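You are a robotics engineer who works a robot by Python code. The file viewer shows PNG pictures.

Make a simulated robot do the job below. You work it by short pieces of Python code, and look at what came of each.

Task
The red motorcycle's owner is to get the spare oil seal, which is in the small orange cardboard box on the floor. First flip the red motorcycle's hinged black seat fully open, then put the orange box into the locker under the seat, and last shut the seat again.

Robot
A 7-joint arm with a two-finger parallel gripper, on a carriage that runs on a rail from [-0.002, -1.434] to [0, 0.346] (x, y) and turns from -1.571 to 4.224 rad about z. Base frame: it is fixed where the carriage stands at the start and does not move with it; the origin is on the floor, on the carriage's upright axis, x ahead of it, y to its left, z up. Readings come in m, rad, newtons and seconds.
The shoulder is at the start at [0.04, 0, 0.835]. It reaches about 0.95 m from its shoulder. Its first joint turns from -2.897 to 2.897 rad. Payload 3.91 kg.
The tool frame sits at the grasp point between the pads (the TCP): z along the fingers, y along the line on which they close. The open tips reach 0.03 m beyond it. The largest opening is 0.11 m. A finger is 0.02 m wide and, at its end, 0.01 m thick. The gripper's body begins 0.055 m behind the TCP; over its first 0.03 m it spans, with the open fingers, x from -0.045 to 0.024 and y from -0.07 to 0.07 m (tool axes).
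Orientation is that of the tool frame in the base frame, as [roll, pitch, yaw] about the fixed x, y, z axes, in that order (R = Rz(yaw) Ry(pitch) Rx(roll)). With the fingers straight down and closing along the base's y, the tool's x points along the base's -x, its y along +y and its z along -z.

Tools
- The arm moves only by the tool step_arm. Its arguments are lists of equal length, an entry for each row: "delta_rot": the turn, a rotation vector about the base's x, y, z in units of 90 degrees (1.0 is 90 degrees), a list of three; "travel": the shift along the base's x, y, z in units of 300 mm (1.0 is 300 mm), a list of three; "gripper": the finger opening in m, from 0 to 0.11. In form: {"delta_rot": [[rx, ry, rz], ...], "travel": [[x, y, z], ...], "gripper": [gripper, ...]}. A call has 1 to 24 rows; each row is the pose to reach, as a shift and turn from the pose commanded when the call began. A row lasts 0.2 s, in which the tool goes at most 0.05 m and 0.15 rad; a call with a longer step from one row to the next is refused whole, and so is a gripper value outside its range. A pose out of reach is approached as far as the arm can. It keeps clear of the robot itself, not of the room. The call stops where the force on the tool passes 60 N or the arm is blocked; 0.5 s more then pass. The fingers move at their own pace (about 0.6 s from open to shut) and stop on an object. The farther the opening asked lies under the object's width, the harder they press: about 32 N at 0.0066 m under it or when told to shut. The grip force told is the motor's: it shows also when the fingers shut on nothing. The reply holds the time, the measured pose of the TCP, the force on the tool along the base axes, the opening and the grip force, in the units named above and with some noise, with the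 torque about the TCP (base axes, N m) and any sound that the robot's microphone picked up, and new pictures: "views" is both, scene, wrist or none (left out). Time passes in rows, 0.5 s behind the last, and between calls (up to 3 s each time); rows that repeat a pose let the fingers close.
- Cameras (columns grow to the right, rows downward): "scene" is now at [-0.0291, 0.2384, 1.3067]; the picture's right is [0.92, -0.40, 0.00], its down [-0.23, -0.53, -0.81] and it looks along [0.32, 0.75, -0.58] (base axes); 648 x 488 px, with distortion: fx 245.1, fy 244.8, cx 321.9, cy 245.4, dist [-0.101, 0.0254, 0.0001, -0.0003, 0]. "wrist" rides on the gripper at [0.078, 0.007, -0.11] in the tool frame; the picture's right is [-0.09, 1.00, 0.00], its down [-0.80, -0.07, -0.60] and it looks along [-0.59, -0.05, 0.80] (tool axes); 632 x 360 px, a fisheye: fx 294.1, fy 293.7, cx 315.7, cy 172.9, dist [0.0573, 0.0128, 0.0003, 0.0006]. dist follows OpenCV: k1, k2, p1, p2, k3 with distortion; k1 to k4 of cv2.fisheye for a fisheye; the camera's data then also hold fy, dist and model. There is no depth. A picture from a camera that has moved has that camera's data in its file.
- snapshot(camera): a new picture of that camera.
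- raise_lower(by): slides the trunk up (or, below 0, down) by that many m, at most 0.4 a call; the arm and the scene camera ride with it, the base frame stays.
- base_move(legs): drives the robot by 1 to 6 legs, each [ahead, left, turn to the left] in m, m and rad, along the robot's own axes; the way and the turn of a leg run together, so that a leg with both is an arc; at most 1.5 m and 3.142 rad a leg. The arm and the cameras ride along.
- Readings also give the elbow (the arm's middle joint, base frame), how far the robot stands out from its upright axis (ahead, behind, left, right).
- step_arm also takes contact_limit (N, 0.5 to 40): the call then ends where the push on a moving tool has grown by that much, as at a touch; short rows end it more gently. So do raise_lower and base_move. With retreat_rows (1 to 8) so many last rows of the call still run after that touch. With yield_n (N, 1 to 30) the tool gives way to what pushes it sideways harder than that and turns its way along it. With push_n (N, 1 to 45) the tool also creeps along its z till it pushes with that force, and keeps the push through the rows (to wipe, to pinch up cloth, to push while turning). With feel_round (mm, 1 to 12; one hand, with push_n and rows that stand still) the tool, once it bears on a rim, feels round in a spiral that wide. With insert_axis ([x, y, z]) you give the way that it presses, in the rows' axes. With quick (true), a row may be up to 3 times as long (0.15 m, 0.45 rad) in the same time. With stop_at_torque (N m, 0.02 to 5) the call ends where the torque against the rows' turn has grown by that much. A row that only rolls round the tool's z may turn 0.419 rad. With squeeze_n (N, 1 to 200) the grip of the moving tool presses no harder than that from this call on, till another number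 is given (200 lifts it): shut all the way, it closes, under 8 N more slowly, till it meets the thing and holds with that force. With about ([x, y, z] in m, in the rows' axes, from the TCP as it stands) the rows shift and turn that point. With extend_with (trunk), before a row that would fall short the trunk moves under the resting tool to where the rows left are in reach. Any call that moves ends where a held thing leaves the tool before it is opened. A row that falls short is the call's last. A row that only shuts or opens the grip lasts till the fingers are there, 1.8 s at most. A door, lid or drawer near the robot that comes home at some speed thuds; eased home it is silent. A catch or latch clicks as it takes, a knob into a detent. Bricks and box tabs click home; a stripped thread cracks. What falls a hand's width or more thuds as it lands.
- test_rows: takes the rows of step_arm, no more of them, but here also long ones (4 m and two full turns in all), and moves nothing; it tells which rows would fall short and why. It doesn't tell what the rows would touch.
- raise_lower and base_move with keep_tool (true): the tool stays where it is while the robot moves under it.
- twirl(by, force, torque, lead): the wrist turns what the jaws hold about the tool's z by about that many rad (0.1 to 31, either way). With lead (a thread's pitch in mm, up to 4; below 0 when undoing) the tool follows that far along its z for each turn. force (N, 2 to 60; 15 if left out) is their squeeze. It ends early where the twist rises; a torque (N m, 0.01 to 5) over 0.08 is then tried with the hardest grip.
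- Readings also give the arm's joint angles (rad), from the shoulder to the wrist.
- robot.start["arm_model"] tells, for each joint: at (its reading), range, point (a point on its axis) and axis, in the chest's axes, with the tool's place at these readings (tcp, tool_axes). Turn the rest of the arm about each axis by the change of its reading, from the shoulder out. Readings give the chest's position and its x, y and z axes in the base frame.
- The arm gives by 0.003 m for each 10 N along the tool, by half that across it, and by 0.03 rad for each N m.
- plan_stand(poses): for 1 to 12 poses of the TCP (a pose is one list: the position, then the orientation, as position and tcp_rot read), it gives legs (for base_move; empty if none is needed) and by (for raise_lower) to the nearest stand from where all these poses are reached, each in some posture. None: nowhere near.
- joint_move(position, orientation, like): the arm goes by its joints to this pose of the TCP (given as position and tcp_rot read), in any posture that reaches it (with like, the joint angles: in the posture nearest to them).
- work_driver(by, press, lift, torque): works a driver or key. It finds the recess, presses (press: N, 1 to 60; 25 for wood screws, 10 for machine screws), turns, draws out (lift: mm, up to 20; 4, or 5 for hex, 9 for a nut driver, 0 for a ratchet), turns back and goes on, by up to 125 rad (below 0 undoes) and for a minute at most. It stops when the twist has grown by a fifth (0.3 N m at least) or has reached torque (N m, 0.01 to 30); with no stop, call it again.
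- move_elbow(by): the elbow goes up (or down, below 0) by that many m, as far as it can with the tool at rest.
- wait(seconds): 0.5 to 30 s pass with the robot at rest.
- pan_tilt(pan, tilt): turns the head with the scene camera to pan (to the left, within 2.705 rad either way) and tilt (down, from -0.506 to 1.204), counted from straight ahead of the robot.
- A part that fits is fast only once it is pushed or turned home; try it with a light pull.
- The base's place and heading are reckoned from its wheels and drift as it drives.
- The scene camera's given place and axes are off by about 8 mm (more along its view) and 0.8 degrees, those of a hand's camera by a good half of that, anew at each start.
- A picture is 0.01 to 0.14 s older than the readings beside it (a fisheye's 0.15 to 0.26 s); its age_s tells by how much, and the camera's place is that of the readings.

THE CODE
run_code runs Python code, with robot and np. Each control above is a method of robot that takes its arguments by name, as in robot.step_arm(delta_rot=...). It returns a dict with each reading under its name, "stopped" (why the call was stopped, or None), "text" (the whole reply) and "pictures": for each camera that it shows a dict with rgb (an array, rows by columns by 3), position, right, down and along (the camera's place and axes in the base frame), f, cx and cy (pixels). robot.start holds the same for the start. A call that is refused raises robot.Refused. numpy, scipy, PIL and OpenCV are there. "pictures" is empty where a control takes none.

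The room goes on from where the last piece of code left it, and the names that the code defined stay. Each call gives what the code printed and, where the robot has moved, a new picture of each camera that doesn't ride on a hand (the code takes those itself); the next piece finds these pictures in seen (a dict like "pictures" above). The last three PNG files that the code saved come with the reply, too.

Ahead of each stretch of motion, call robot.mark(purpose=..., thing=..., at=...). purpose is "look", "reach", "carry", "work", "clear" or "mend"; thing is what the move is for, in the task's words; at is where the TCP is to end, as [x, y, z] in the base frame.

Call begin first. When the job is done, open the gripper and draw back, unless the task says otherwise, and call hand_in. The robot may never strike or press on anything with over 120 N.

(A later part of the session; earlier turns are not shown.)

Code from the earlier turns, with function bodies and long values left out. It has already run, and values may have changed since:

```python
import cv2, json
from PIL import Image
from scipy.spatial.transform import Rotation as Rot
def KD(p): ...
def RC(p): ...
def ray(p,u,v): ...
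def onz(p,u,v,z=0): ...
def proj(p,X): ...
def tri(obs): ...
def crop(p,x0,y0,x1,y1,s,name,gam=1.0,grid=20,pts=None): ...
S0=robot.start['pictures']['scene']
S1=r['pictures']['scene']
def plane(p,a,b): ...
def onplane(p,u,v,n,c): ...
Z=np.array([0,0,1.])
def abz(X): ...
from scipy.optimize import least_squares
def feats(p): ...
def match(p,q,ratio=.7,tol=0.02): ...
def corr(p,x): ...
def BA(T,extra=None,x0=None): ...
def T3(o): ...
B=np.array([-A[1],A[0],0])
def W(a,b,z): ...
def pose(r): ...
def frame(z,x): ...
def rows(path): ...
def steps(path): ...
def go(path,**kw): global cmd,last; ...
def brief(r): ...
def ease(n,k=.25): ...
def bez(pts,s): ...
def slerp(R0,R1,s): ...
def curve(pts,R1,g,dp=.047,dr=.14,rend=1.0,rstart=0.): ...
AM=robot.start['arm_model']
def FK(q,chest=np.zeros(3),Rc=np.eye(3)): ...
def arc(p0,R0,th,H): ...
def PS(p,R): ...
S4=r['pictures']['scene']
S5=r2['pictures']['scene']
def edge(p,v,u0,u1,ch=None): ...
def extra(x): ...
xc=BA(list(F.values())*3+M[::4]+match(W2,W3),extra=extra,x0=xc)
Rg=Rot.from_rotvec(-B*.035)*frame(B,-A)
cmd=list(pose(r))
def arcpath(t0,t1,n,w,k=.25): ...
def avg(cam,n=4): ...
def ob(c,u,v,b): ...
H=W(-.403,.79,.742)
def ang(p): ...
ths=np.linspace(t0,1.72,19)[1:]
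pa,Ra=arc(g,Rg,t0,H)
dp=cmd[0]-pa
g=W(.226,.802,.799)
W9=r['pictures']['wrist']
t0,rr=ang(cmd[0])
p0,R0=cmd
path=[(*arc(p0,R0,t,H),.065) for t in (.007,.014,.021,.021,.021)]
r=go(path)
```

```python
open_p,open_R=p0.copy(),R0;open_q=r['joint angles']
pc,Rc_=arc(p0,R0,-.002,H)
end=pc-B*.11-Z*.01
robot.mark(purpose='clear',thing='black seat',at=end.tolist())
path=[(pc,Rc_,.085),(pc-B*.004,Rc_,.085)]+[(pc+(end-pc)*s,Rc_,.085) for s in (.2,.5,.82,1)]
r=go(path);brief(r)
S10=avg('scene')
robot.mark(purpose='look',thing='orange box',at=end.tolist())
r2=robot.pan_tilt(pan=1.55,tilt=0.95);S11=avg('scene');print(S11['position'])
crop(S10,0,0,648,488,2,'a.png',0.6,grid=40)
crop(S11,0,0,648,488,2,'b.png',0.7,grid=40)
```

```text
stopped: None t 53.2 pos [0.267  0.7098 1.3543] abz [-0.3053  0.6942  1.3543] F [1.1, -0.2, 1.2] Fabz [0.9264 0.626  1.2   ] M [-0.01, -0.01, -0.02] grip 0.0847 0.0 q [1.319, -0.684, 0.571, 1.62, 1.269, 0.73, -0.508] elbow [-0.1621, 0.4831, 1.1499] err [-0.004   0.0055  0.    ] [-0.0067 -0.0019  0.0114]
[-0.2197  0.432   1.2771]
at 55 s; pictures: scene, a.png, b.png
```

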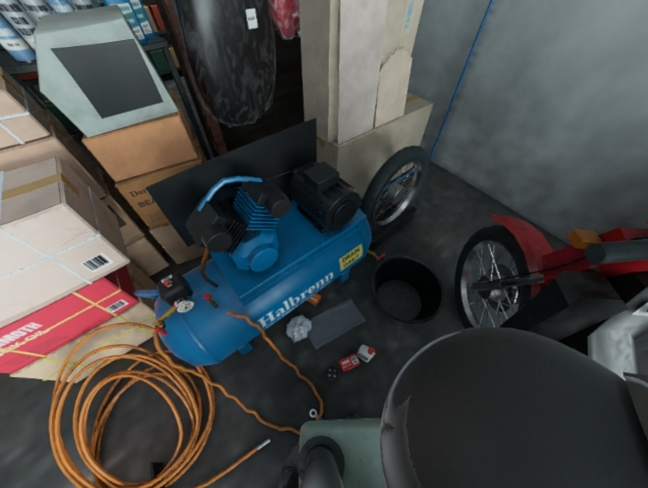

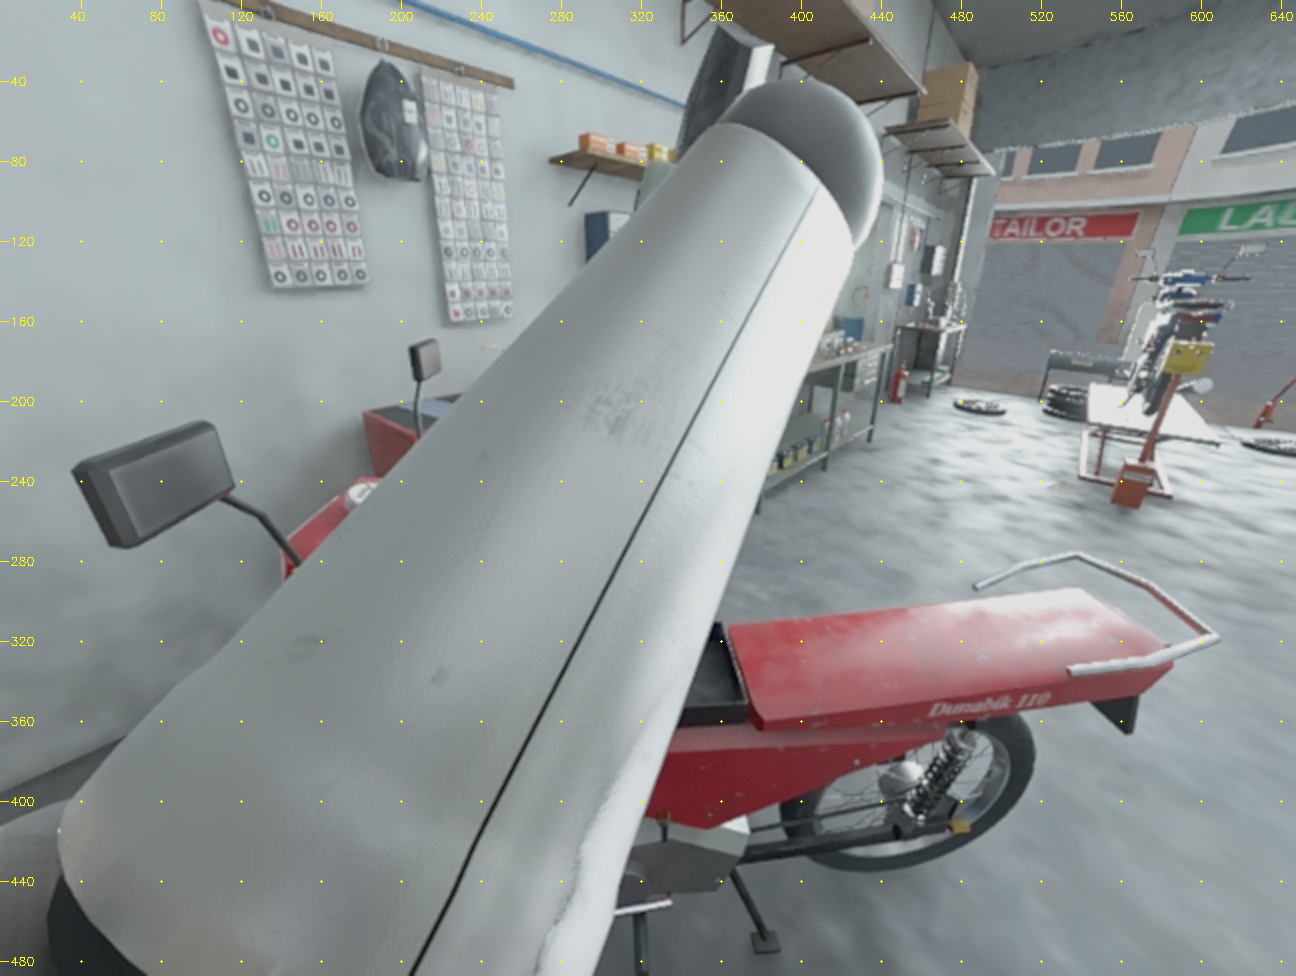

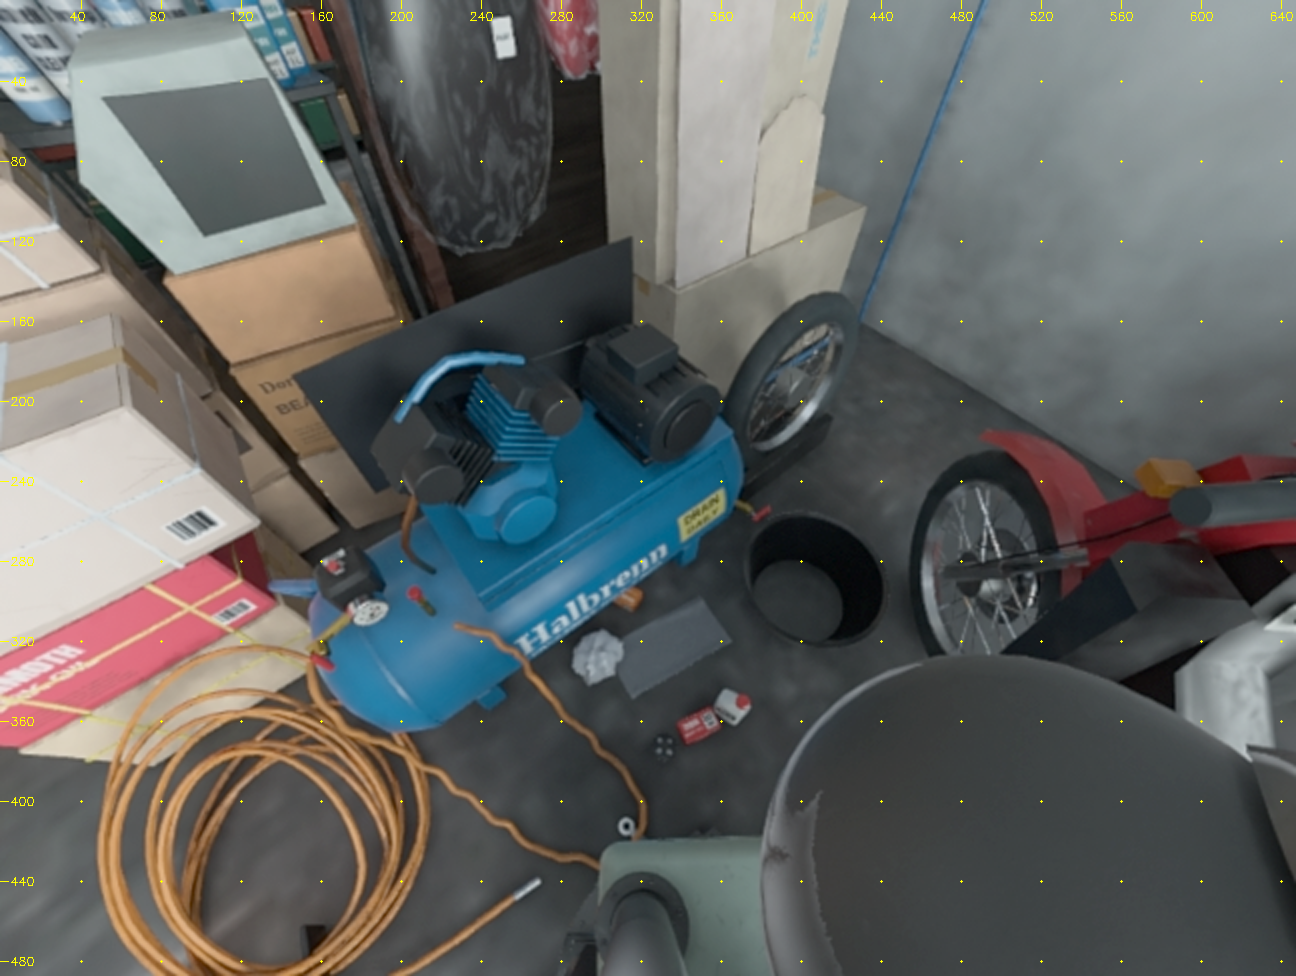

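```python
cmd=list(pose(r))
crop(S11,210,210,400,430,6,'a.png',0.7,grid=10)
crop(S1,250,180,440,400,6,'b.png',0.7,grid=10)
mm=match(S1,S11,.75)+match(S0,S11,.8)+match(S4,S1,.8)
pts=[]
for o in mm:
    X,e=T3(o)
    if -1.0<X[0]<0 and 0.1<X[1]<1.3 and X[2]<.9 and max(e)<.004: pts.append(X)
pts=np.array(pts);print(pts[np.argsort(pts[:,2])].round(3))
```

```text
[[-0.541  0.623 -0.012]
 [-0.346  1.244 -0.011]
 [-0.458  0.606 -0.009]
 [-0.172  1.001 -0.009]
 [-0.513  0.579 -0.005]
 [-0.44   1.005 -0.004]
 [-0.335  0.602 -0.002]
 [-0.626  0.772  0.005]
 [-0.335  1.246  0.005]
 [-0.54   0.595  0.007]
 [-0.497  0.919  0.009]
 [-0.574  0.524  0.012]
 [-0.335  0.585  0.013]
 [-0.433  0.863  0.015]
 [-0.622  0.769  0.016]
 [-0.308  0.618  0.016]
 [-0.521  0.89   0.017]
 [-0.559  0.662  0.019]
 [-0.282  0.681  0.019]
 [-0.024  1.24   0.02 ]
 [-0.488  1.081  0.024]
 [-0.311  0.657  0.028]
 [-0.327  0.728  0.03 ]
 [-0.247  0.744  0.03 ]
 [-0.29   0.697  0.03 ]
 [-0.247  0.744  0.032]
 [-0.647  0.753  0.034]
 [-0.304  0.65   0.034]
 [-0.486  1.075  0.035]
 [-0.563  0.819  0.036]
 [-0.595  0.539  0.036]
 [-0.323  0.728  0.04 ]
 [-0.569  0.58   0.043]
 [-0.583  0.556  0.045]
 [-0.434  0.213  0.055]
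 [-0.572  0.602  0.056]
 [-0.582  0.576  0.058]
 [-0.584  0.607  0.063]
 [-0.599  0.576  0.063]
 [-0.256  0.74   0.067]
 [-0.621  0.581  0.067]
 [-0.277  0.754  0.078]
 [-0.275  0.751  0.087]
 [-0.294  0.573  0.116]
 [-0.715  1.247  0.136]
 [-0.266  0.752  0.137]
 [-0.265  0.751  0.139]
 [-0.26   0.758  0.152]
 [-0.575  1.134  0.157]
 [-0.583  1.141  0.173]
 [-0.626  1.084  0.181]
 [-0.179  1.05   0.191]
 [-0.596  0.969  0.194]
 [-0.564  1.107  0.198]
 [-0.153  1.289  0.201]
 [-0.633  1.013  0.262]
 [-0.609  0.959  0.264]
 [-0.655  0.993  0.274]
 [-0.602  0.493  0.278]
 [-0.601  0.834  0.285]
 [-0.609  0.96   0.287]
 [-0.61   0.577  0.288]
 [-0.609  0.602  0.29 ]
 [-0.603  0.883  0.29 ]
 [-0.607  0.477  0.291]
 [-0.595  0.937  0.293]
 [-0.086  1.28   0.296]
 [-0.604  0.691  0.303]
 [-0.605  0.614  0.305]
 [-0.607  0.629  0.307]
 [-0.6    0.925  0.307]
 [-0.602  0.813  0.31 ]
 [-0.604  0.787  0.311]
 [-0.608  0.959  0.311]
 [-0.598  0.902  0.313]
 [-0.609  0.675  0.313]
 [-0.608  0.513  0.315]
 [-0.601  0.785  0.317]
 [-0.618  0.993  0.318]
 [-0.59   0.82   0.318]
 [-0.606  0.981  0.319]
 [-0.607  0.98   0.32 ]
 [-0.61   0.525  0.32 ]
 [-0.082  1.281  0.32 ]
 [-0.605  0.674  0.321]
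 [-0.612  0.72   0.323]
 [-0.613  0.686  0.324]
 [-0.604  0.925  0.325]
 [-0.641  1.015  0.327]
 [-0.612  0.757  0.328]
 [-0.614  0.499  0.33 ]
 [-0.6    0.924  0.33 ]
 [-0.615  0.618  0.33 ]
 [-0.608  0.719  0.331]
 [-0.083  1.269  0.332]
 [-0.613  0.6    0.333]
 [-0.611  0.948  0.337]
 [-0.626  0.497  0.342]
 [-0.62   0.939  0.342]
 [-0.618  0.979  0.347]
 [-0.615  0.875  0.352]
 [-0.609  0.984  0.353]
 [-0.613  0.953  0.355]
 [-0.613  0.9    0.361]
 [-0.61   0.929  0.362]
 [-0.611  0.972  0.362]
 [-0.61   0.899  0.365]
 [-0.618  0.976  0.374]
 [-0.669  0.823  0.48 ]
 [-0.674  1.034  0.48 ]
 [-0.71   0.841  0.511]
 [-0.781  0.484  0.518]
 [-0.712  0.286  0.545]
 [-0.715  0.279  0.546]
 [-0.73   0.501  0.552]
 [-0.74   0.267  0.555]
 [-0.652  0.887  0.569]
 [-0.722  0.905  0.573]
 [-0.663  0.859  0.595]
 [-0.748  0.545  0.599]
 [-0.771  0.287  0.607]
 [-0.706  0.896  0.617]
 [-0.751  0.497  0.618]
 [-0.06   1.182  0.619]
 [-0.771  0.982  0.629]
 [-0.743  0.663  0.629]
 [-0.692  0.823  0.629]
 [-0.97   0.857  0.631]
 [-0.657  0.883  0.635]
 [-0.698  0.982  0.656]
 [-0.71   0.971  0.663]
 [-0.691  0.964  0.666]
 [-0.333  0.514  0.674]
 [-0.746  0.589  0.701]
 [-0.68   0.632  0.711]
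 [-0.733  0.852  0.722]
 [-0.715  0.666  0.747]
 [-0.742  0.632  0.75 ]
 [-0.765  0.631  0.75 ]
 [-0.835  0.461  0.76 ]
 [-0.841  0.486  0.76 ]]
at 55 s; pictures: a.png, b.png
```

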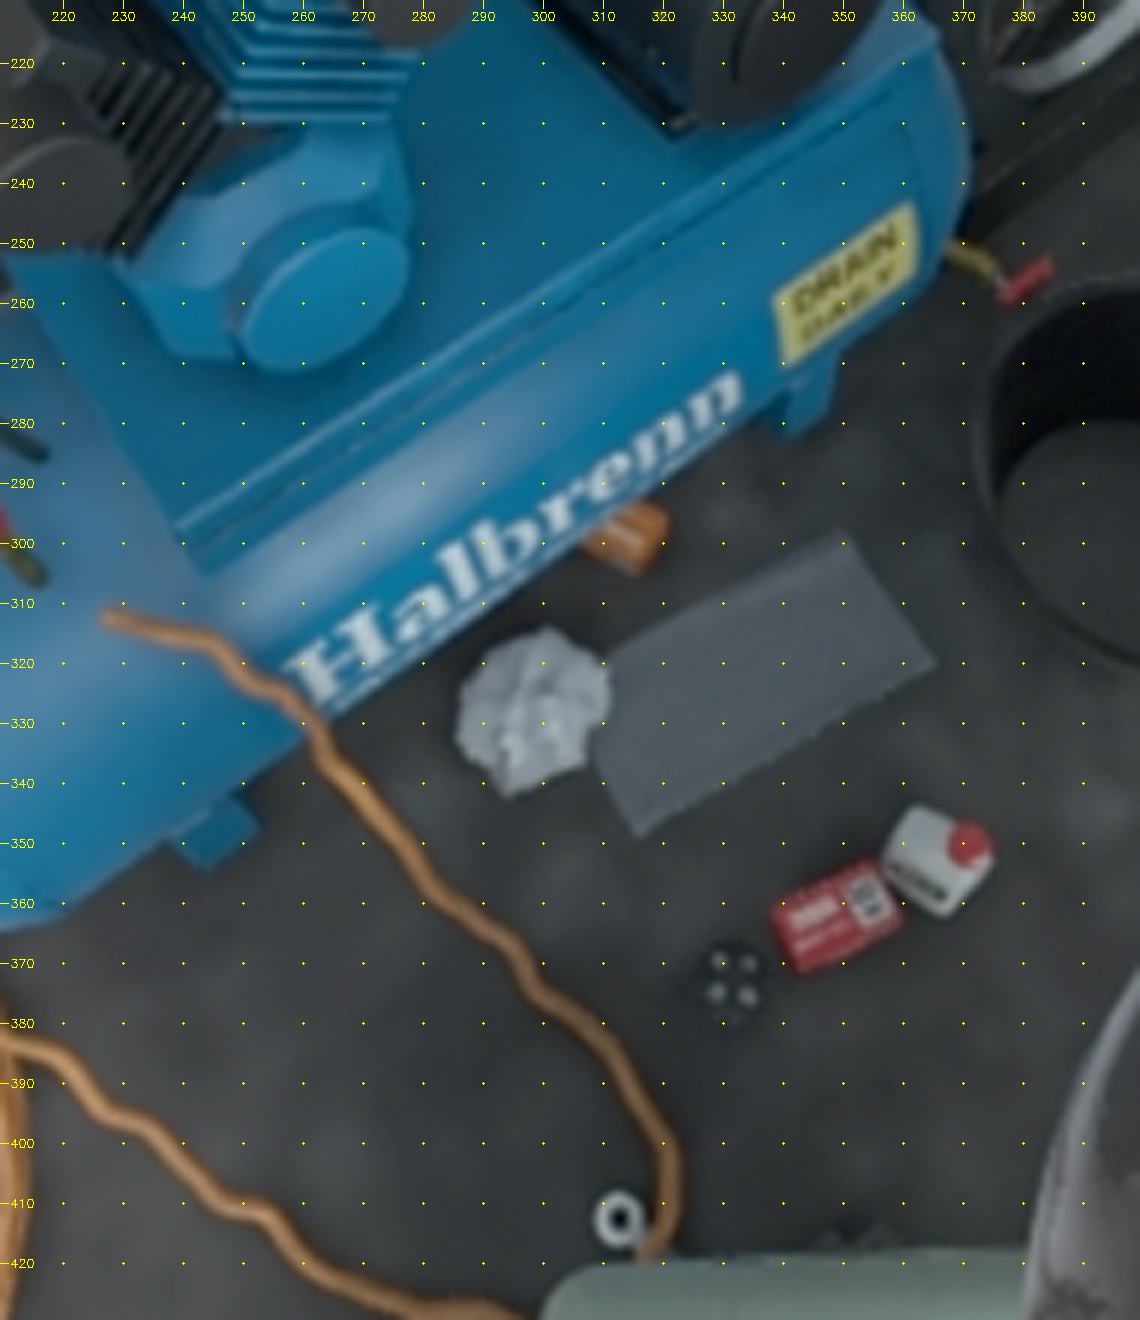

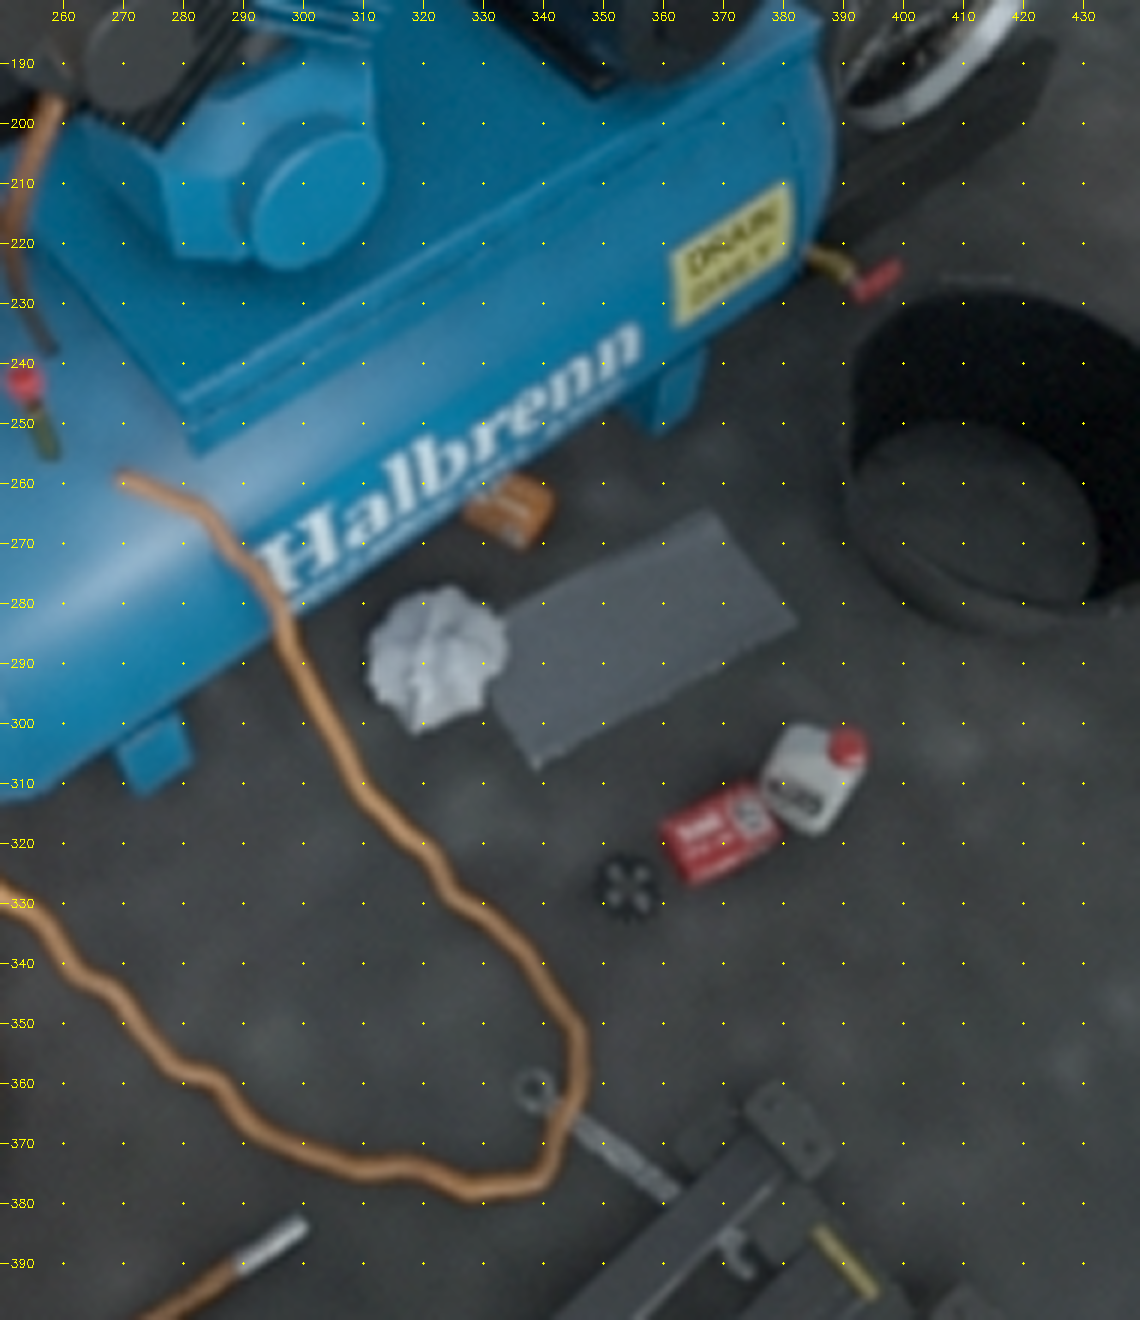

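```python
hose=[]
for a_,b_ in [((270,259.5),(227.5,312.5)),((283,264),(244,316)),((293,275),(257,325.5)),((310,311),(281,358)),((321,321.5),(294,366)),((325,329),(299.5,375)),((345.5,351),(321,402)),((285,359.5),(255,411.5)),((260,340),(226,393))]:
    X,e=T3([(S1,*a_),(S11,*b_)]);hose.append(X);print('hose',X,e)
print('cap',T3([(S1,390.7,304),(S11,371,350),(S0,219.5,416.5)]))
print('mat',T3([(S1,382.3,283.3),(S11,365.5,320),(S0,197,410.5)]),T3([(S1,367.5,264.3),(S11,349.5,298),(S0,165,416.3)]))
print('mirror',T3([(S4,283,179),(S5,36,235)]),T3([(S4,288,213),(S5,58,273)]),T3([(S4,322,168),(S5,104,210)]))
# top view of the box from S0
def topview(p,x0,x1,y0,y1,z,name,res=0.00025,gam=.7):
    c=corr(p,xc);xs=np.arange(x0,x1,res);ys=np.arange(y1,y0,-res);X,Y=np.meshgrid(xs,ys)
    uv=proj(c,np.c_[X.ravel(),Y.ravel(),np.full(X.size,z)]).reshape(*X.shape,2).astype(np.float32)
    im=cv2.remap(p['rgb'],uv[...,0],uv[...,1],cv2.INTER_CUBIC);im=np.ascontiguousarray((255*(im/255.)**gam).astype(np.uint8))
    for x in np.arange(np.ceil(x0/.02)*.02,x1,.02):
        cv2.putText(im,'%.2f'%x,(int((x-x0)/res)-18,14),0,.4,(255,255,0),1)
        for y in np.arange(np.ceil(y0/.02)*.02,y1,.02):
            cv2.circle(im,(int((x-x0)/res),int((y1-y)/res)),1,(255,255,0),-1);cv2.putText(im,'%.2f'%y,(0,int((y1-y)/res)+4),0,.4,(255,255,0),1)
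    Image.fromarray(im).save(name)
topview(S0,-.78,-.56,.66,.86,.03,'a.png')
def Rbox(az,pit):
    h=np.array([np.cos(az),np.sin(az),0]);return frame(h*np.cos(pit)-Z*np.sin(pit),-h*np.sin(pit)-Z*np.cos(pit))
for az in (175,180,185,190,197):
    Rb=Rbox(np.radians(az),np.radians(50));pb=np.array([-.648,.76,.033])
    wc=pb-Rb.apply([0,0,.205]);print(az,np.linalg.norm(wc-np.array([-.029,.368,.556])),robot.plan_stand(poses=[PS(pb,Rb)])['text'].replace('\n',' '))
```

```text
hose [-0.6564  0.3789  0.4586] [0.0006, 0.0006]
hose [-0.6282  0.4166  0.4203] [0.0002, 0.0002]
hose [-0.5956  0.435   0.3535] [0.0004, 0.0004]
hose [-0.4964  0.4391  0.1267] [0.0005, 0.0005]
hose [-0.4487  0.4667  0.0314] [0.0029, 0.0029]
hose [-0.4066  0.4619  0.0143] [0.0003, 0.0003]
hose [-0.2565  0.4661  0.0286] [0.0011, 0.0011]
hose [-0.4121  0.2182  0.0164] [0.0024, 0.0024]
hose [-0.5299  0.1767  0.121 ] [0.0028, 0.0028]
cap (array([-0.2657,  0.7613,  0.1445]), [0.0011, 0.0004, 0.001])
mat (array([-0.399 ,  0.8952, -0.0057]), [0.0021, 0.0009, 0.0019]) (array([-0.5394,  0.9105,  0.0157]), [0.0023, 0.0019, 0.0042])
mirror (array([-0.1313,  0.9097,  1.2178]), [0.0, 0.0]) (array([-0.1269,  0.8869,  1.1663]), [0.0019, 0.0019]) (array([-0.0499,  0.9866,  1.2196]), [0.0001, 0.0001])
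175 0.7187487988370153 legs: None by: None
180 0.7245571216954884 legs: None by: None
185 0.7311687565230595 legs: None by: None
190 0.7385125385436067 legs: None by: None
197 0.7498771492468264 legs: None by: None
at 55 s; pictures: scene, a.png
```

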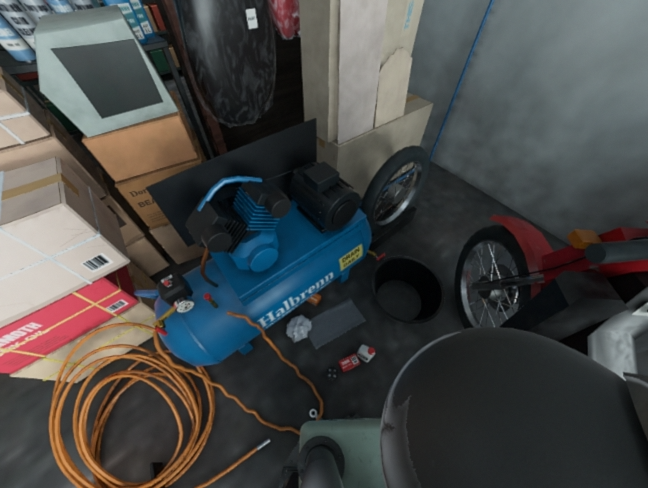

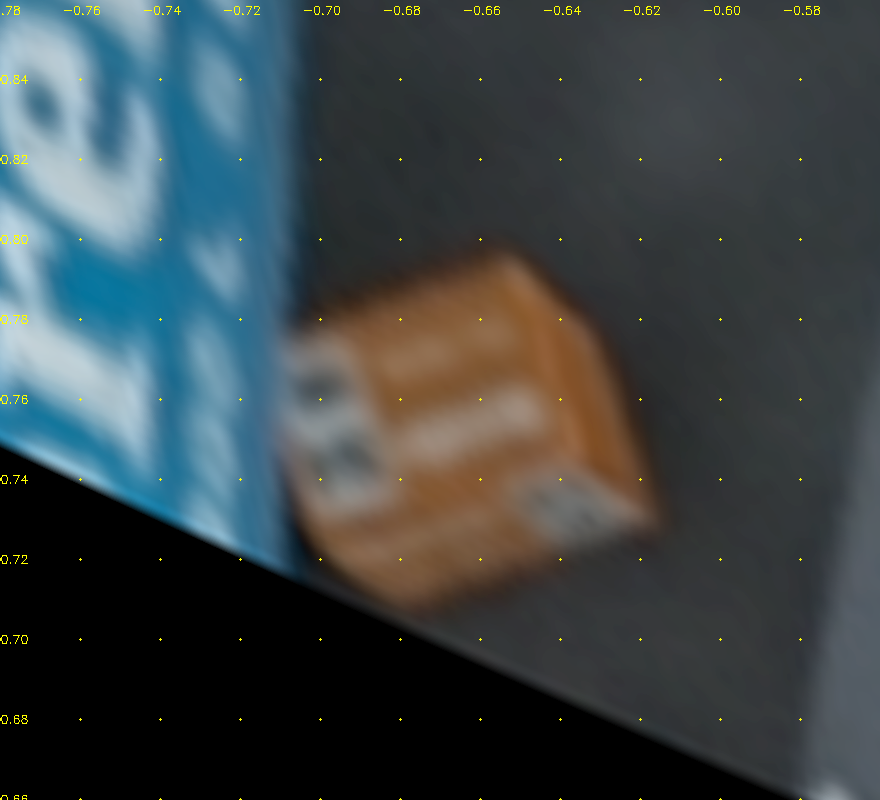

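```python
lo,hi=np.array(AM['range']).T
def Rz(h): return Rot.from_rotvec([0,0,h]).as_matrix()
def IK(p,R,chest,h,q0,wreg=1e-3):
    Rc=Rz(h);Rm=R.as_matrix()
    def f(q):
        pp,RR,_=FK(q,chest,Rc);return np.r_[pp-p,.3*Rot.from_matrix(RR@Rm.T).as_rotvec(),wreg*(q-q0)]
    s=least_squares(f,np.clip(q0,lo+.021,hi-.021),bounds=(lo+.02,hi-.02));return s.x,np.linalg.norm(s.fun[:6])
for q4 in (.035,.1,.2,.3,.4,.5,.6,.7):
    pts=FK([0,0,0,q4,0,0,0])[2];print(q4,np.linalg.norm(pts[5]-pts[1]).round(4),end='; ')
print()
ch=np.array([0,.3407,.556])
for az in (170,180,190):
  for pit in (35,45,55):
    Rb=Rbox(np.radians(az),np.radians(pit));pb=np.array([-.648,.76,.04])
    q,e=IK(pb,Rb,ch,2.4,np.array([0,1.8,0,.5,0,.3,0]))
    print(az,pit,q.round(2),round(e,4),robot.plan_stand(poses=[PS(pb,Rb)])['text'].replace('\n',' '))
for az,pit,pb in [(147,40,[-.648,.76,.04]),(160,45,[-.648,.76,.04]),(180,45,[-.6,.7,.04]),(180,45,[-.5,.6,.1]),(150,45,[-.4,.6,.3])]:
    print(az,pit,pb,robot.plan_stand(poses=[PS(pb,Rbox(np.radians(az),np.radians(pit)))])['text'].replace('\n',' '))
```

```text
0.035 0.7412; 0.1 0.7428; 0.2 0.7438; 0.3 0.743; 0.4 0.7402; 0.5 0.7357; 0.6 0.7293; 0.7 0.7211; 
170 35 [-0.01  1.76  0.12  0.86 -0.93 -0.49  0.41] 0.0 legs: None by: None
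170 45 [ 0.24  1.84  0.76  0.84 -0.58  0.01 -0.61] 0.0 legs: None by: None
170 55 [ 0.1   1.77  0.52  0.76 -0.28  0.18 -0.63] 0.0 legs: None by: None
180 35 [-0.11  1.81 -0.21  0.73 -1.06 -0.69  0.78] 0.0 legs: None by: None
180 45 [ 0.28  1.92  0.94  0.73 -0.36  0.22 -1.15] 0.0 legs: None by: None
180 55 [ 0.14  1.82  0.64  0.65 -0.19  0.33 -0.97] 0.0 legs: None by: None
190 35 [ 0.26  2.04  1.07  0.49  0.09  0.51 -1.83] 0.0 legs: None by: None
190 45 [ 0.21  1.95  0.88  0.53 -0.04  0.46 -1.52] 0.0 legs: None by: None
190 55 [ 0.09  1.88  0.61  0.46  0.    0.54 -1.28] 0.0 legs: None by: None
147 40 [-0.648, 0.76, 0.04] legs: None by: None
160 45 [-0.648, 0.76, 0.04] legs: None by: None
180 45 [-0.6, 0.7, 0.04] legs: [[0.0, 0.0, 1.571]] by: -0.2
180 45 [-0.5, 0.6, 0.1] legs: [] by: -0.2
150 45 [-0.4, 0.6, 0.3] legs: [] by: 0.0
at 55 s; pictures: scene
```

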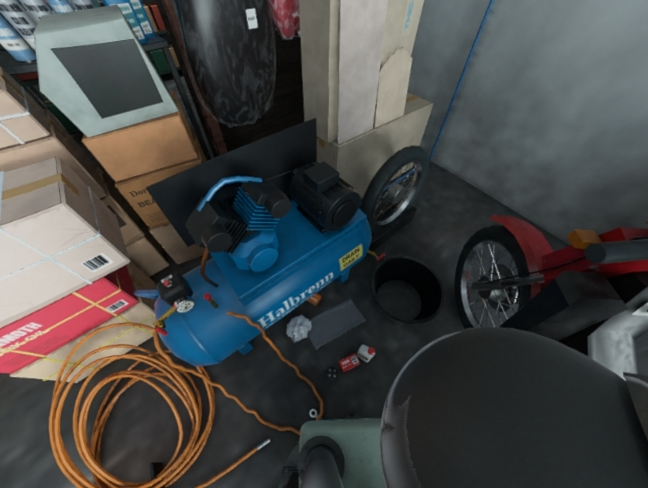

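```python
robot.mark(purpose='reach',thing='orange box',at=[-.65,.76,.04])
r=robot.base_move(legs=[[0.004,0,1.555]]);print(r['text'])
if not r['stopped']:
    r=robot.raise_lower(by=-0.28);print(r['text'])
    r=robot.pan_tilt(pan=0.0,tilt=0.8);S12=avg('scene');print(S12['position'])
    cmd=list(pose(r))
    crop(S12,220,170,440,350,6,'a.png',0.7,grid=10)
    topview(S12,-.78,-.56,.66,.86,.04,'b.png')
```

```text
t: 60.0
position: [-0.3638, 0.6163, 1.3559]
tcp_rot: [1.616, 1.355, -2.334]
ft_force: [0.0, -0.3, 0.1]
moment: [0.0, 0.02, -0.01]
grip_width: 0.0847
gripper_force: 0.1
joint angles: [1.377, -0.707, 0.572, 1.62, 1.321, 0.773, -0.524]
elbow: [-0.1551, 0.1849, 1.1457]
trunk travel left (down, up): [-0.28, 0.31]
robot x, y, heading: [0.0012, 0.3448, 2.453]
stands out: [0.491, 1.355, 1.61, 0.238]
chest position: [0.0005, 0.3451, 0.8349]
chest axes: [[-0.7714, 0.6364, 0.0], [-0.6364, -0.7714, 0.0], [0.0, 0.0, 1.0]]
head pan, tilt: [1.55, 0.951]
stops so far: 1, the hardest at 76 N
t: 63.9
position: [-0.3644, 0.6179, 1.076]
tcp_rot: [1.619, 1.355, -2.333]
ft_force: [0.3, 0.0, 0.3]
moment: [-0.03, -0.02, 0.03]
grip_width: 0.0847
gripper_force: 0.1
joint angles: [1.379, -0.709, 0.571, 1.62, 1.321, 0.775, -0.525]
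elbow: [-0.1536, 0.1852, 0.8651]
trunk travel left (down, up): [0.0, 0.59]
robot x, y, heading: [0.0012, 0.3448, 2.451]
stands out: [0.491, 1.356, 1.609, 0.238]
chest position: [0.0002, 0.3452, 0.5563]
chest axes: [[-0.7708, 0.6371, 0.0], [-0.6371, -0.7708, 0.0], [0.0, 0.0, 1.0]]
head pan, tilt: [1.55, 0.951]
stops so far: 1, the hardest at 76 N
[-0.1111  0.2419  1.0109]
at 66 s; pictures: scene, a.png, b.png
```

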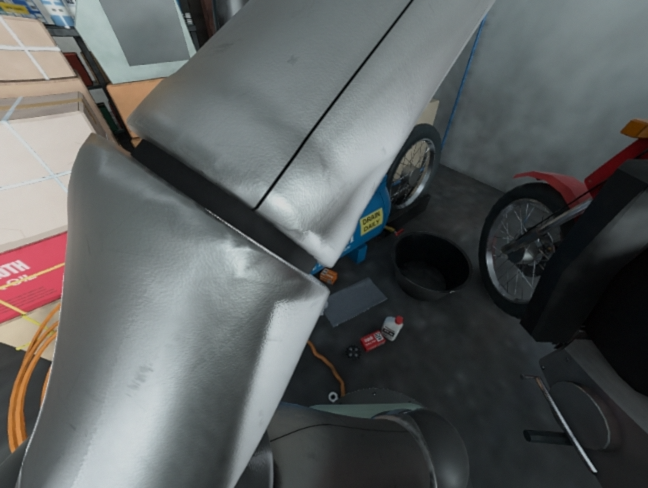

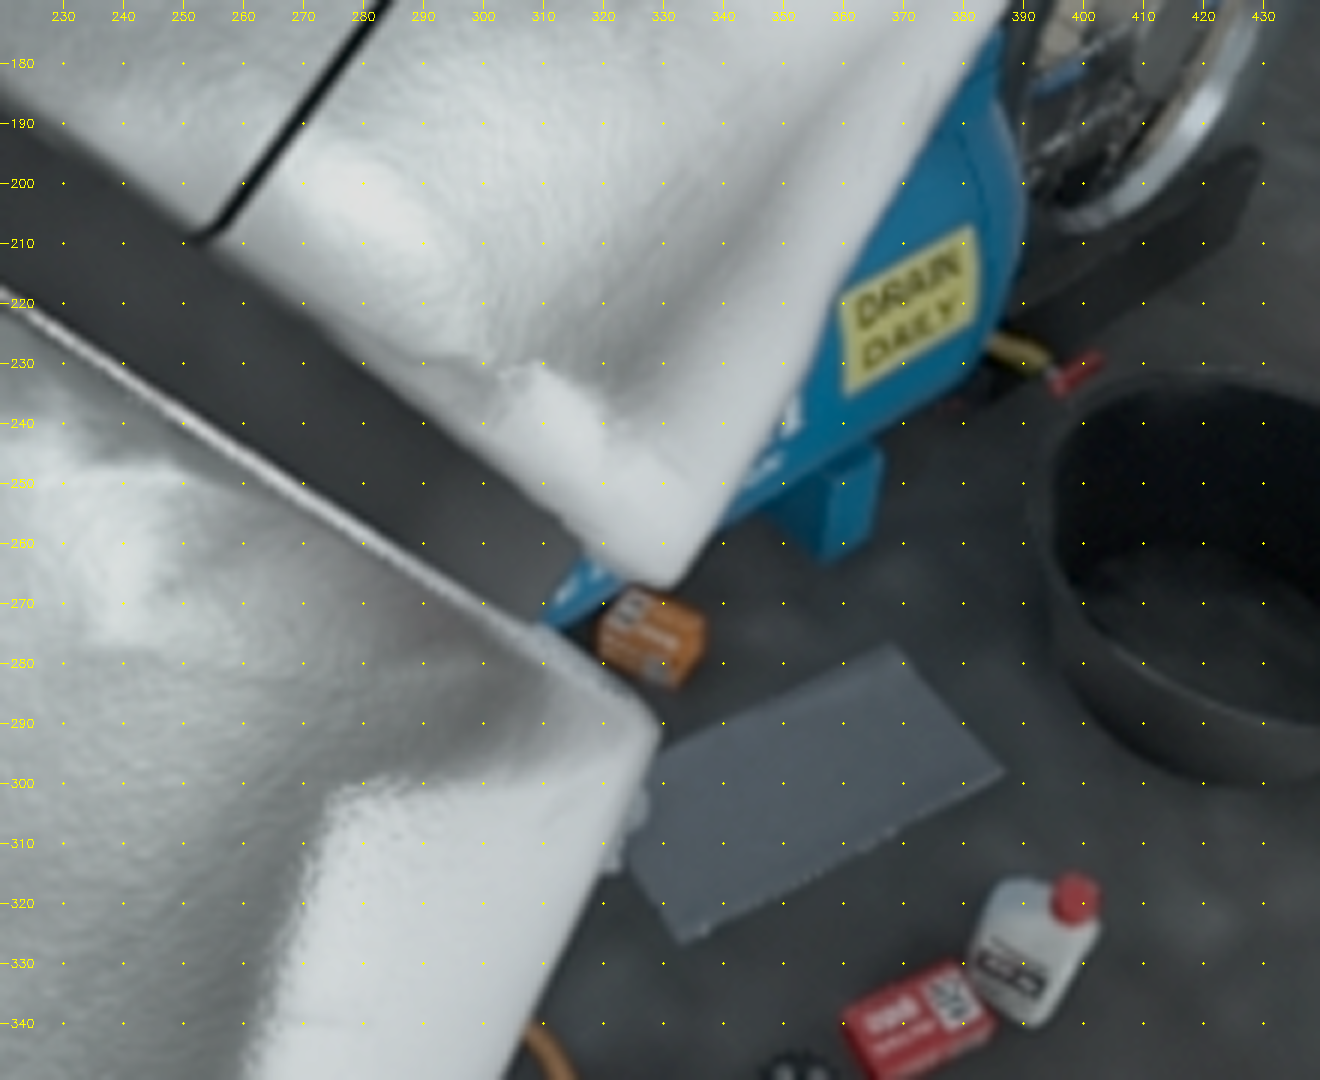

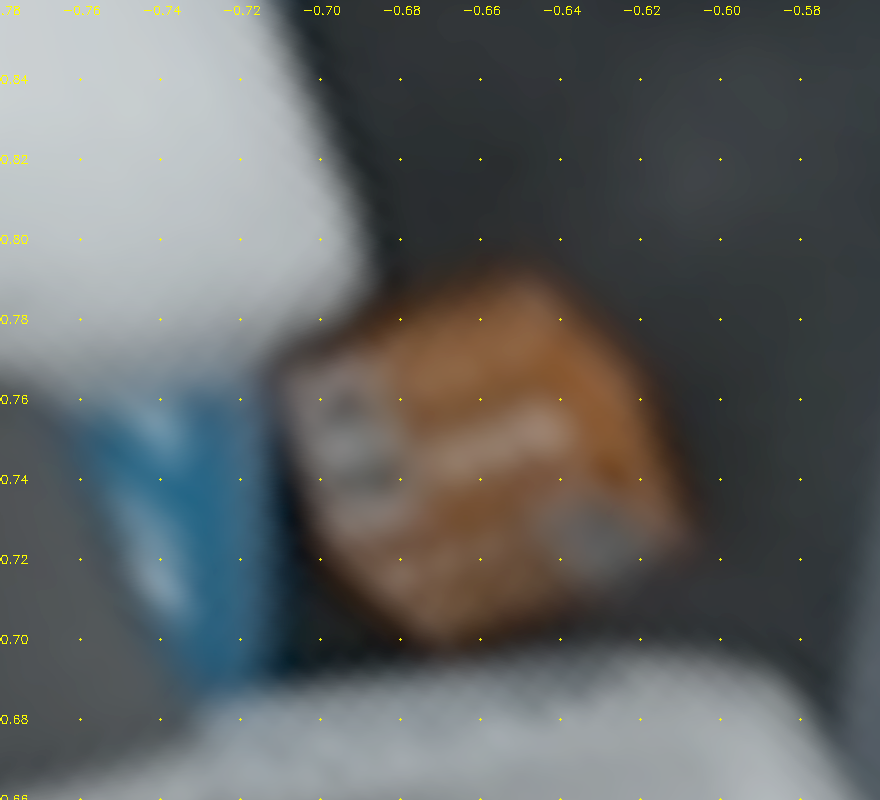

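```python
ch=np.array(r['chest position']);hd=2.451;qn=np.array(r['joint angles'])
pl=np.array([-.485,.765,.20]);Rl=Rbox(np.radians(184),np.radians(52))
path=curve([np.array([-.42,.67,.55]),pl],Rl,.10);print(len(path))
for az in (182,186,190,194):
  for pit in (45,50):
    Rb=Rbox(np.radians(az),np.radians(pit));pb=np.array([-.648,.76,.04])
    tp=path[1::2]+[(pl,Rl,.1)]+[(pl+(pb-pl)*s,slerp(Rl,Rb,s),.1) for s in (.25,.5,.75,1)]
    print(az,pit,len(tp),robot.test_rows(**rows(tp))['text'])
q,e=IK(pl,Rl,ch,hd,np.array([0,1.5,0.4,1,0,.3,-.8]));print(q,e)
for s in np.linspace(0,1,7):
    p_,R_,pts=FK(qn+(q-qn)*s,ch,Rz(hd));print(p_,'elbow',pts[3],'wrist',pts[5])
q=qn.copy()
for p_,R_,_ in path[::2]:
    q,e=IK(p_,R_,ch,hd,q);pts=FK(q,ch,Rz(hd))[2];print(p_,q.round(2),pts[3],pts[5])
```

```text
27
182 45 18 would fall short: row 16, 17, 18 (row 16: joint 1, 2, 3 at its end (1 is at the shoulder); short by 0.019 m and 0.017 rad; another posture of the arm reaches the last pose; with extend_with the robot looks for a place from which the rows are in reach)
182 50 18 would fall short: row 16, 17, 18 (row 16: joint 1, 2, 3 at its end (1 is at the shoulder); short by 0.016 m and 0.0 rad; another posture of the arm reaches the last pose; with extend_with the robot looks for a place from which the rows are in reach)
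186 45 18 would fall short: row 16, 17, 18 (row 16: joint 1, 2, 3 at its end (1 is at the shoulder); short by 0.022 m and 0.017 rad; another posture of the arm reaches the last pose; with extend_with the robot looks for a place from which the rows are in reach)
186 50 18 would fall short: row 16, 17, 18 (row 16: joint 1, 2, 3 at its end (1 is at the shoulder); short by 0.018 m and 0.0 rad; another posture of the arm reaches the last pose; with extend_with the robot looks for a place from which the rows are in reach)
190 45 18 would fall short: row 16, 17, 18 (row 16: joint 1, 2, 3 at its end (1 is at the shoulder); short by 0.026 m and 0.017 rad; another posture of the arm reaches the last pose; with extend_with the robot looks for a place from which the rows are in reach)
190 50 18 would fall short: row 16, 17, 18 (row 16: joint 1, 2, 3 at its end (1 is at the shoulder); short by 0.021 m and 0.017 rad; another posture of the arm reaches the last pose; with extend_with the robot looks for a place from which the rows are in reach)
194 45 18 would fall short: row 16, 17, 18 (row 16: joint 1, 2, 3 at its end (1 is at the shoulder); short by 0.03 m and 0.035 rad; another posture of the arm reaches the last pose; with extend_with the robot looks for a place from which the rows are in reach)
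194 50 18 would fall short: row 16, 17, 18 (row 16: joint 1, 2, 3 at its end (1 is at the shoulder); short by 0.025 m and 0.017 rad; another posture of the arm reaches the last pose; with extend_with the robot looks for a place from which the rows are in reach)
[ 0.7019  1.2971  0.6816  1.6603 -0.2301  0.0613 -1.085 ] 6.5028674317073735e-06
[-0.3643  0.6172  1.0764] elbow [-0.155   0.1841  0.8654] wrist [-0.2228  0.4689  1.0784]
[-0.3067  0.7578  1.0086] elbow [-0.0913  0.2767  0.9214] wrist [-0.1751  0.6055  1.0475]
[-0.2936  0.8721  0.8844] elbow [-0.0472  0.3916  0.9372] wrist [-0.1667  0.7322  0.9641]
[-0.3199  0.9398  0.7224] elbow [-0.0304  0.5119  0.9111] wrist [-0.1946  0.8261  0.8381]
[-0.3726  0.9474  0.5417] elbow [-0.0417  0.6193  0.8459] wrist [-0.2477  0.8692  0.6841]
[-0.4342  0.8885  0.3613] elbow [-0.0754  0.6973  0.7489] wrist [-0.3088  0.8517  0.5193]
[-0.485  0.765  0.2  ] elbow [-0.1203  0.7343  0.6307] wrist [-0.3591  0.7738  0.3615]
[-0.3657  0.6188  1.0649] [ 1.36 -0.71  0.58  1.66  1.34  0.76 -0.56] [-0.1529  0.181   0.8643] [-0.2232  0.4714  1.0686]
[-0.3699  0.6228  1.0254] [ 1.3  -0.72  0.59  1.77  1.4   0.73 -0.69] [-0.143   0.1724  0.8627] [-0.2227  0.4806  1.0351]
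[-0.3769  0.6297  0.9623] [ 1.24 -0.72  0.62  1.93  1.52  0.71 -0.92] [-0.1305  0.1667  0.8633] [-0.2226  0.4961  0.982 ]
[-0.3866  0.6397  0.8774] [ 1.22 -0.69  0.69  2.11  1.7   0.72 -1.23] [-0.1265  0.1729  0.8685] [-0.2246  0.5187  0.9113]
[-0.3974  0.6515  0.7865] [ 1.29 -0.62  0.83  2.26  1.89  0.77 -1.55] [-0.1358  0.1984  0.8804] [-0.2293  0.5453  0.8366]
[-0.4084  0.664   0.6987] [ 1.46 -0.51  1.08  2.35  2.05  0.82 -1.86] [-0.1527  0.2465  0.8961] [-0.237   0.5733  0.7652]
[-0.4196  0.6773  0.6141] [ 1.22  0.04  1.11  2.38  2.37  0.49 -2.62] [-0.0515  0.4133  0.9352] [-0.2477  0.6024  0.6968]
[-0.431   0.6914  0.5325] [ 0.85  0.32  0.76  2.35  2.49  0.48 -2.98] [-0.0615  0.5139  0.9089] [-0.2613  0.6324  0.6313]
[-0.4425  0.7062  0.4541] [ 0.54  0.49  0.41  2.26  2.36  0.54 -2.98] [-0.1147  0.5627  0.8755] [-0.2779  0.663   0.5683]
[-0.4543  0.7217  0.3787] [ 0.44  0.68  0.29  2.14  2.23  0.52 -2.98] [-0.1539  0.6081  0.8287] [-0.2973  0.6941  0.5077]
[-0.4659  0.7377  0.3078] [ 0.43  0.87  0.29  1.98  2.08  0.45 -2.95] [-0.1754  0.6491  0.7738] [-0.3191  0.7247  0.4502]
[-0.4753  0.7509  0.2537] [ 0.43  1.01  0.29  1.83  1.87  0.38 -2.83] [-0.1892  0.6731  0.7271] [-0.3381  0.749   0.406 ]
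[-0.4817  0.7601  0.2182] [ 0.39  1.1   0.25  1.72  1.67  0.36 -2.66] [-0.2059  0.6795  0.6967] [-0.3517  0.7653  0.3767]
[-0.485  0.765  0.2  ] [ 0.36  1.14  0.21  1.66  1.57  0.38 -2.56] [-0.2177  0.6793  0.6811] [-0.3591  0.7738  0.3616]
at 66 s; pictures: scene
```

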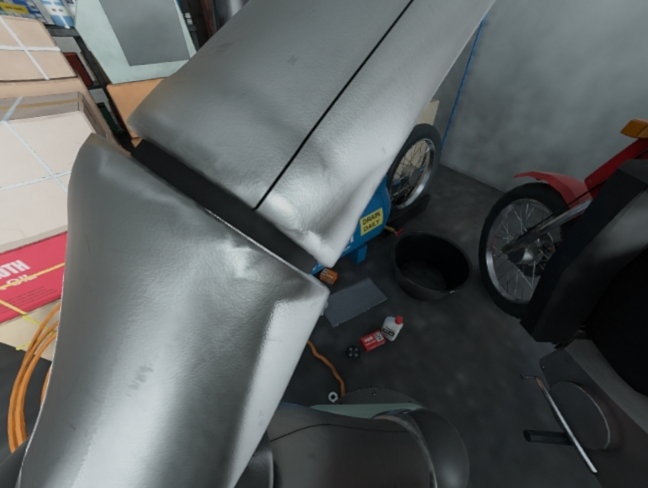

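```python
hb=np.array([-.092,.884,.985])
for q0 in ([0.36,1.14,0.21,1.66,1.57,0.38,-2.56],[0.15,1.14,-0.1,1.66,1.57,0.5,-2.4],[0.0,1.14,-0.3,1.66,1.57,0.6,-2.3]):
    q,e=IK(pl,Rl,ch,hd,np.array(q0));print(q,e)
    for s in np.linspace(0,1,7):
        p_,R_,pts=FK(qn+(q-qn)*s,ch,Rz(hd));print('  ',p_,'elbow',pts[3],'wrist',pts[5],round(min(np.linalg.norm(x-hb) for x in [p_,pts[3],pts[5]]),3))
    for s in (.5,1):
        q,e=IK(pl+(pb-pl)*s,slerp(Rl,Rbox(np.radians(190),np.radians(50)),s),ch,hd,q);print('   ->',q,e)
```

```text
[ 0.3574  1.1409  0.2101  1.6603  1.57    0.3776 -2.5649] 7.91043125877577e-08
   [-0.3643  0.6172  1.0764] elbow [-0.155   0.1841  0.8654] wrist [-0.2228  0.4689  1.0784] 0.392
   [-0.3161  0.7258  1.0522] elbow [-0.086  0.265  0.919] wrist [-0.1623  0.5904  1.058 ] 0.282
   [-0.3148  0.8384  0.9609] elbow [-0.0471  0.3721  0.9378] wrist [-0.1522  0.7155  0.9827] 0.179
   [-0.3573  0.9188  0.8106] elbow [-0.0465  0.486   0.92  ] wrist [-0.1885  0.8137  0.8606] 0.172
   [-0.422   0.9381  0.6179] elbow [-0.0829  0.5859  0.8673] wrist [-0.2531  0.861   0.7049] 0.321
   [-0.4761  0.884   0.4056] elbow [-0.1457  0.6539  0.7851] wrist [-0.3195  0.8462  0.5324] 0.31
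   [-0.485  0.765  0.2  ] elbow [-0.2176  0.6793  0.6811] wrist [-0.3591  0.7738  0.3616] 0.387
   -> [ 0.1815  1.4053  0.1354  1.2753  1.433   0.4289 -2.33  ] 7.682201761712091e-06
   -> [-0.016   1.8159 -0.0895  0.552   1.2271  0.608  -1.8034] 2.765237536450961e-05
[ 0.1691  1.1259 -0.0356  1.6603  1.7028  0.557  -2.5387] 2.8867504809113824e-06
   [-0.3643  0.6172  1.0764] elbow [-0.155   0.1841  0.8654] wrist [-0.2228  0.4689  1.0784] 0.392
   [-0.3111  0.7188  1.0586] elbow [-0.0814  0.2627  0.919 ] wrist [-0.1536  0.5875  1.0615] 0.284
   [-0.3111  0.831   0.9693] elbow [-0.0444  0.3701  0.9379] wrist [-0.1427  0.7152  0.9856] 0.176
   [-0.3604  0.9114  0.8174] elbow [-0.0528  0.4832  0.9205] wrist [-0.1847  0.815   0.8606] 0.17
   [-0.4317  0.9289  0.6214] elbow [-0.1032  0.5778  0.8688] wrist [-0.2562  0.8604  0.7021] 0.328
   [-0.4856  0.8744  0.4063] elbow [-0.1809  0.6344  0.7879] wrist [-0.3246  0.8429  0.5292] 0.33
   [-0.485  0.765  0.2  ] elbow [-0.2641  0.6437  0.6857] wrist [-0.3591  0.7738  0.3616] 0.421
   -> [ 0.066   1.4001 -0.0443  1.2753  1.6011  0.5487 -2.3437] 5.721839172488109e-06
   -> [-0.0586  1.8226 -0.231   0.552   1.394   0.6506 -1.8227] 2.678006807811441e-05
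[ 0.0322  1.1415 -0.2144  1.6603  1.7851  0.6863 -2.4999] 3.5701615627910236e-06
   [-0.3643  0.6172  1.0764] elbow [-0.155   0.1841  0.8654] wrist [-0.2228  0.4689  1.0784] 0.392
   [-0.3065  0.716   1.062 ] elbow [-0.0776  0.2626  0.9195] wrist [-0.1466  0.5877  1.063 ] 0.283
   [-0.3076  0.8292  0.9714] elbow [-0.0421  0.3721  0.938 ] wrist [-0.1354  0.7187  0.9846] 0.171
   [-0.3622  0.9091  0.8158] elbow [-0.0578  0.4855  0.9194] wrist [-0.1822  0.8194  0.8553] 0.171
   [-0.4381  0.9231  0.6165] elbow [-0.1191  0.5754  0.8662] wrist [-0.2586  0.8616  0.694 ] 0.332
   [-0.4912  0.8667  0.4014] elbow [-0.2072  0.6213  0.784 ] wrist [-0.3277  0.8405  0.5224] 0.35
   [-0.485  0.765  0.2  ] elbow [-0.296   0.6154  0.6809] wrist [-0.3591  0.7738  0.3616] 0.454
   -> [-0.0286  1.4112 -0.1919  1.2753  1.7167  0.6471 -2.3283] 4.726112194575342e-06
   -> [-0.0919  1.8322 -0.345   0.552   1.5209  0.6859 -1.8291] 2.560780220851775e-05
at 66 s; pictures: none, as the robot has not moved
```

```python
pm=np.array([-.45,.67,.50]);Rm=Rbox(np.radians(168),np.radians(40))
q,e=IK(pm,Rm,ch,hd,np.array([0.1,.5,0.0,2.2,1.8,0.5,-2.3]));print(q,e)
for s in np.linspace(0,1,9):
    p_,R_,pts=FK(qn+(q-qn)*s,ch,Rz(hd));print('  ',p_,'elbow',pts[3],'wrist',pts[5],round(min(np.linalg.norm(x-hb) for x in [p_,pts[3],pts[5]]),3))
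qm=q.copy()
for s in (.3,.6,1):
    q,e=IK(pm+(pl-pm)*s,slerp(Rm,Rl,s),ch,hd,q);print('   ->',q,e)
```

```text
[ 0.0759  0.2892 -0.0228  2.2616  1.9648  0.4764 -2.4011] 3.4743989986907436e-06
   [-0.3643  0.6172  1.0764] elbow [-0.155   0.1841  0.8654] wrist [-0.2228  0.4689  1.0784] 0.392
   [-0.3353  0.6523  1.0596] elbow [-0.1073  0.2048  0.8916] wrist [-0.1815  0.5169  1.0593] 0.344
   [-0.3248  0.6937  1.0212] elbow [-0.0694  0.2377  0.9121] wrist [-0.1617  0.5696  1.0235] 0.303
   [-0.3331  0.732   0.9626] elbow [-0.0443  0.2795  0.9268] wrist [-0.1627  0.6184  0.9735] 0.275
   [-0.3566  0.7584  0.8866] elbow [-0.0341  0.326   0.9355] wrist [-0.1809  0.6561  0.9125] 0.255
   [-0.3888  0.7665  0.7972] elbow [-0.0392  0.3727  0.938 ] wrist [-0.2101  0.6777  0.8441] 0.276
   [-0.421   0.7533  0.6992] elbow [-0.0591  0.4151  0.9345] wrist [-0.2436  0.6808  0.772 ] 0.331
   [-0.4439  0.7195  0.5981] elbow [-0.0917  0.4492  0.925 ] wrist [-0.2742  0.6663  0.7001] 0.402
   [-0.45  0.67  0.5 ] elbow [-0.1342  0.4716  0.9097] wrist [-0.2964  0.6374  0.6318] 0.421
   -> [ 0.0915  0.5493 -0.0542  2.1518  1.9863  0.5577 -2.5619] 2.2014476337497856e-06
   -> [ 0.1131  0.8013 -0.067   1.9807  1.9232  0.5905 -2.6153] 1.3460308018556857e-06
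   -> [ 0.117   1.1292 -0.1034  1.6604  1.7347  0.606  -2.5255] 4.261683970788136e-06
at 66 s; pictures: none, as the robot has not moved
```

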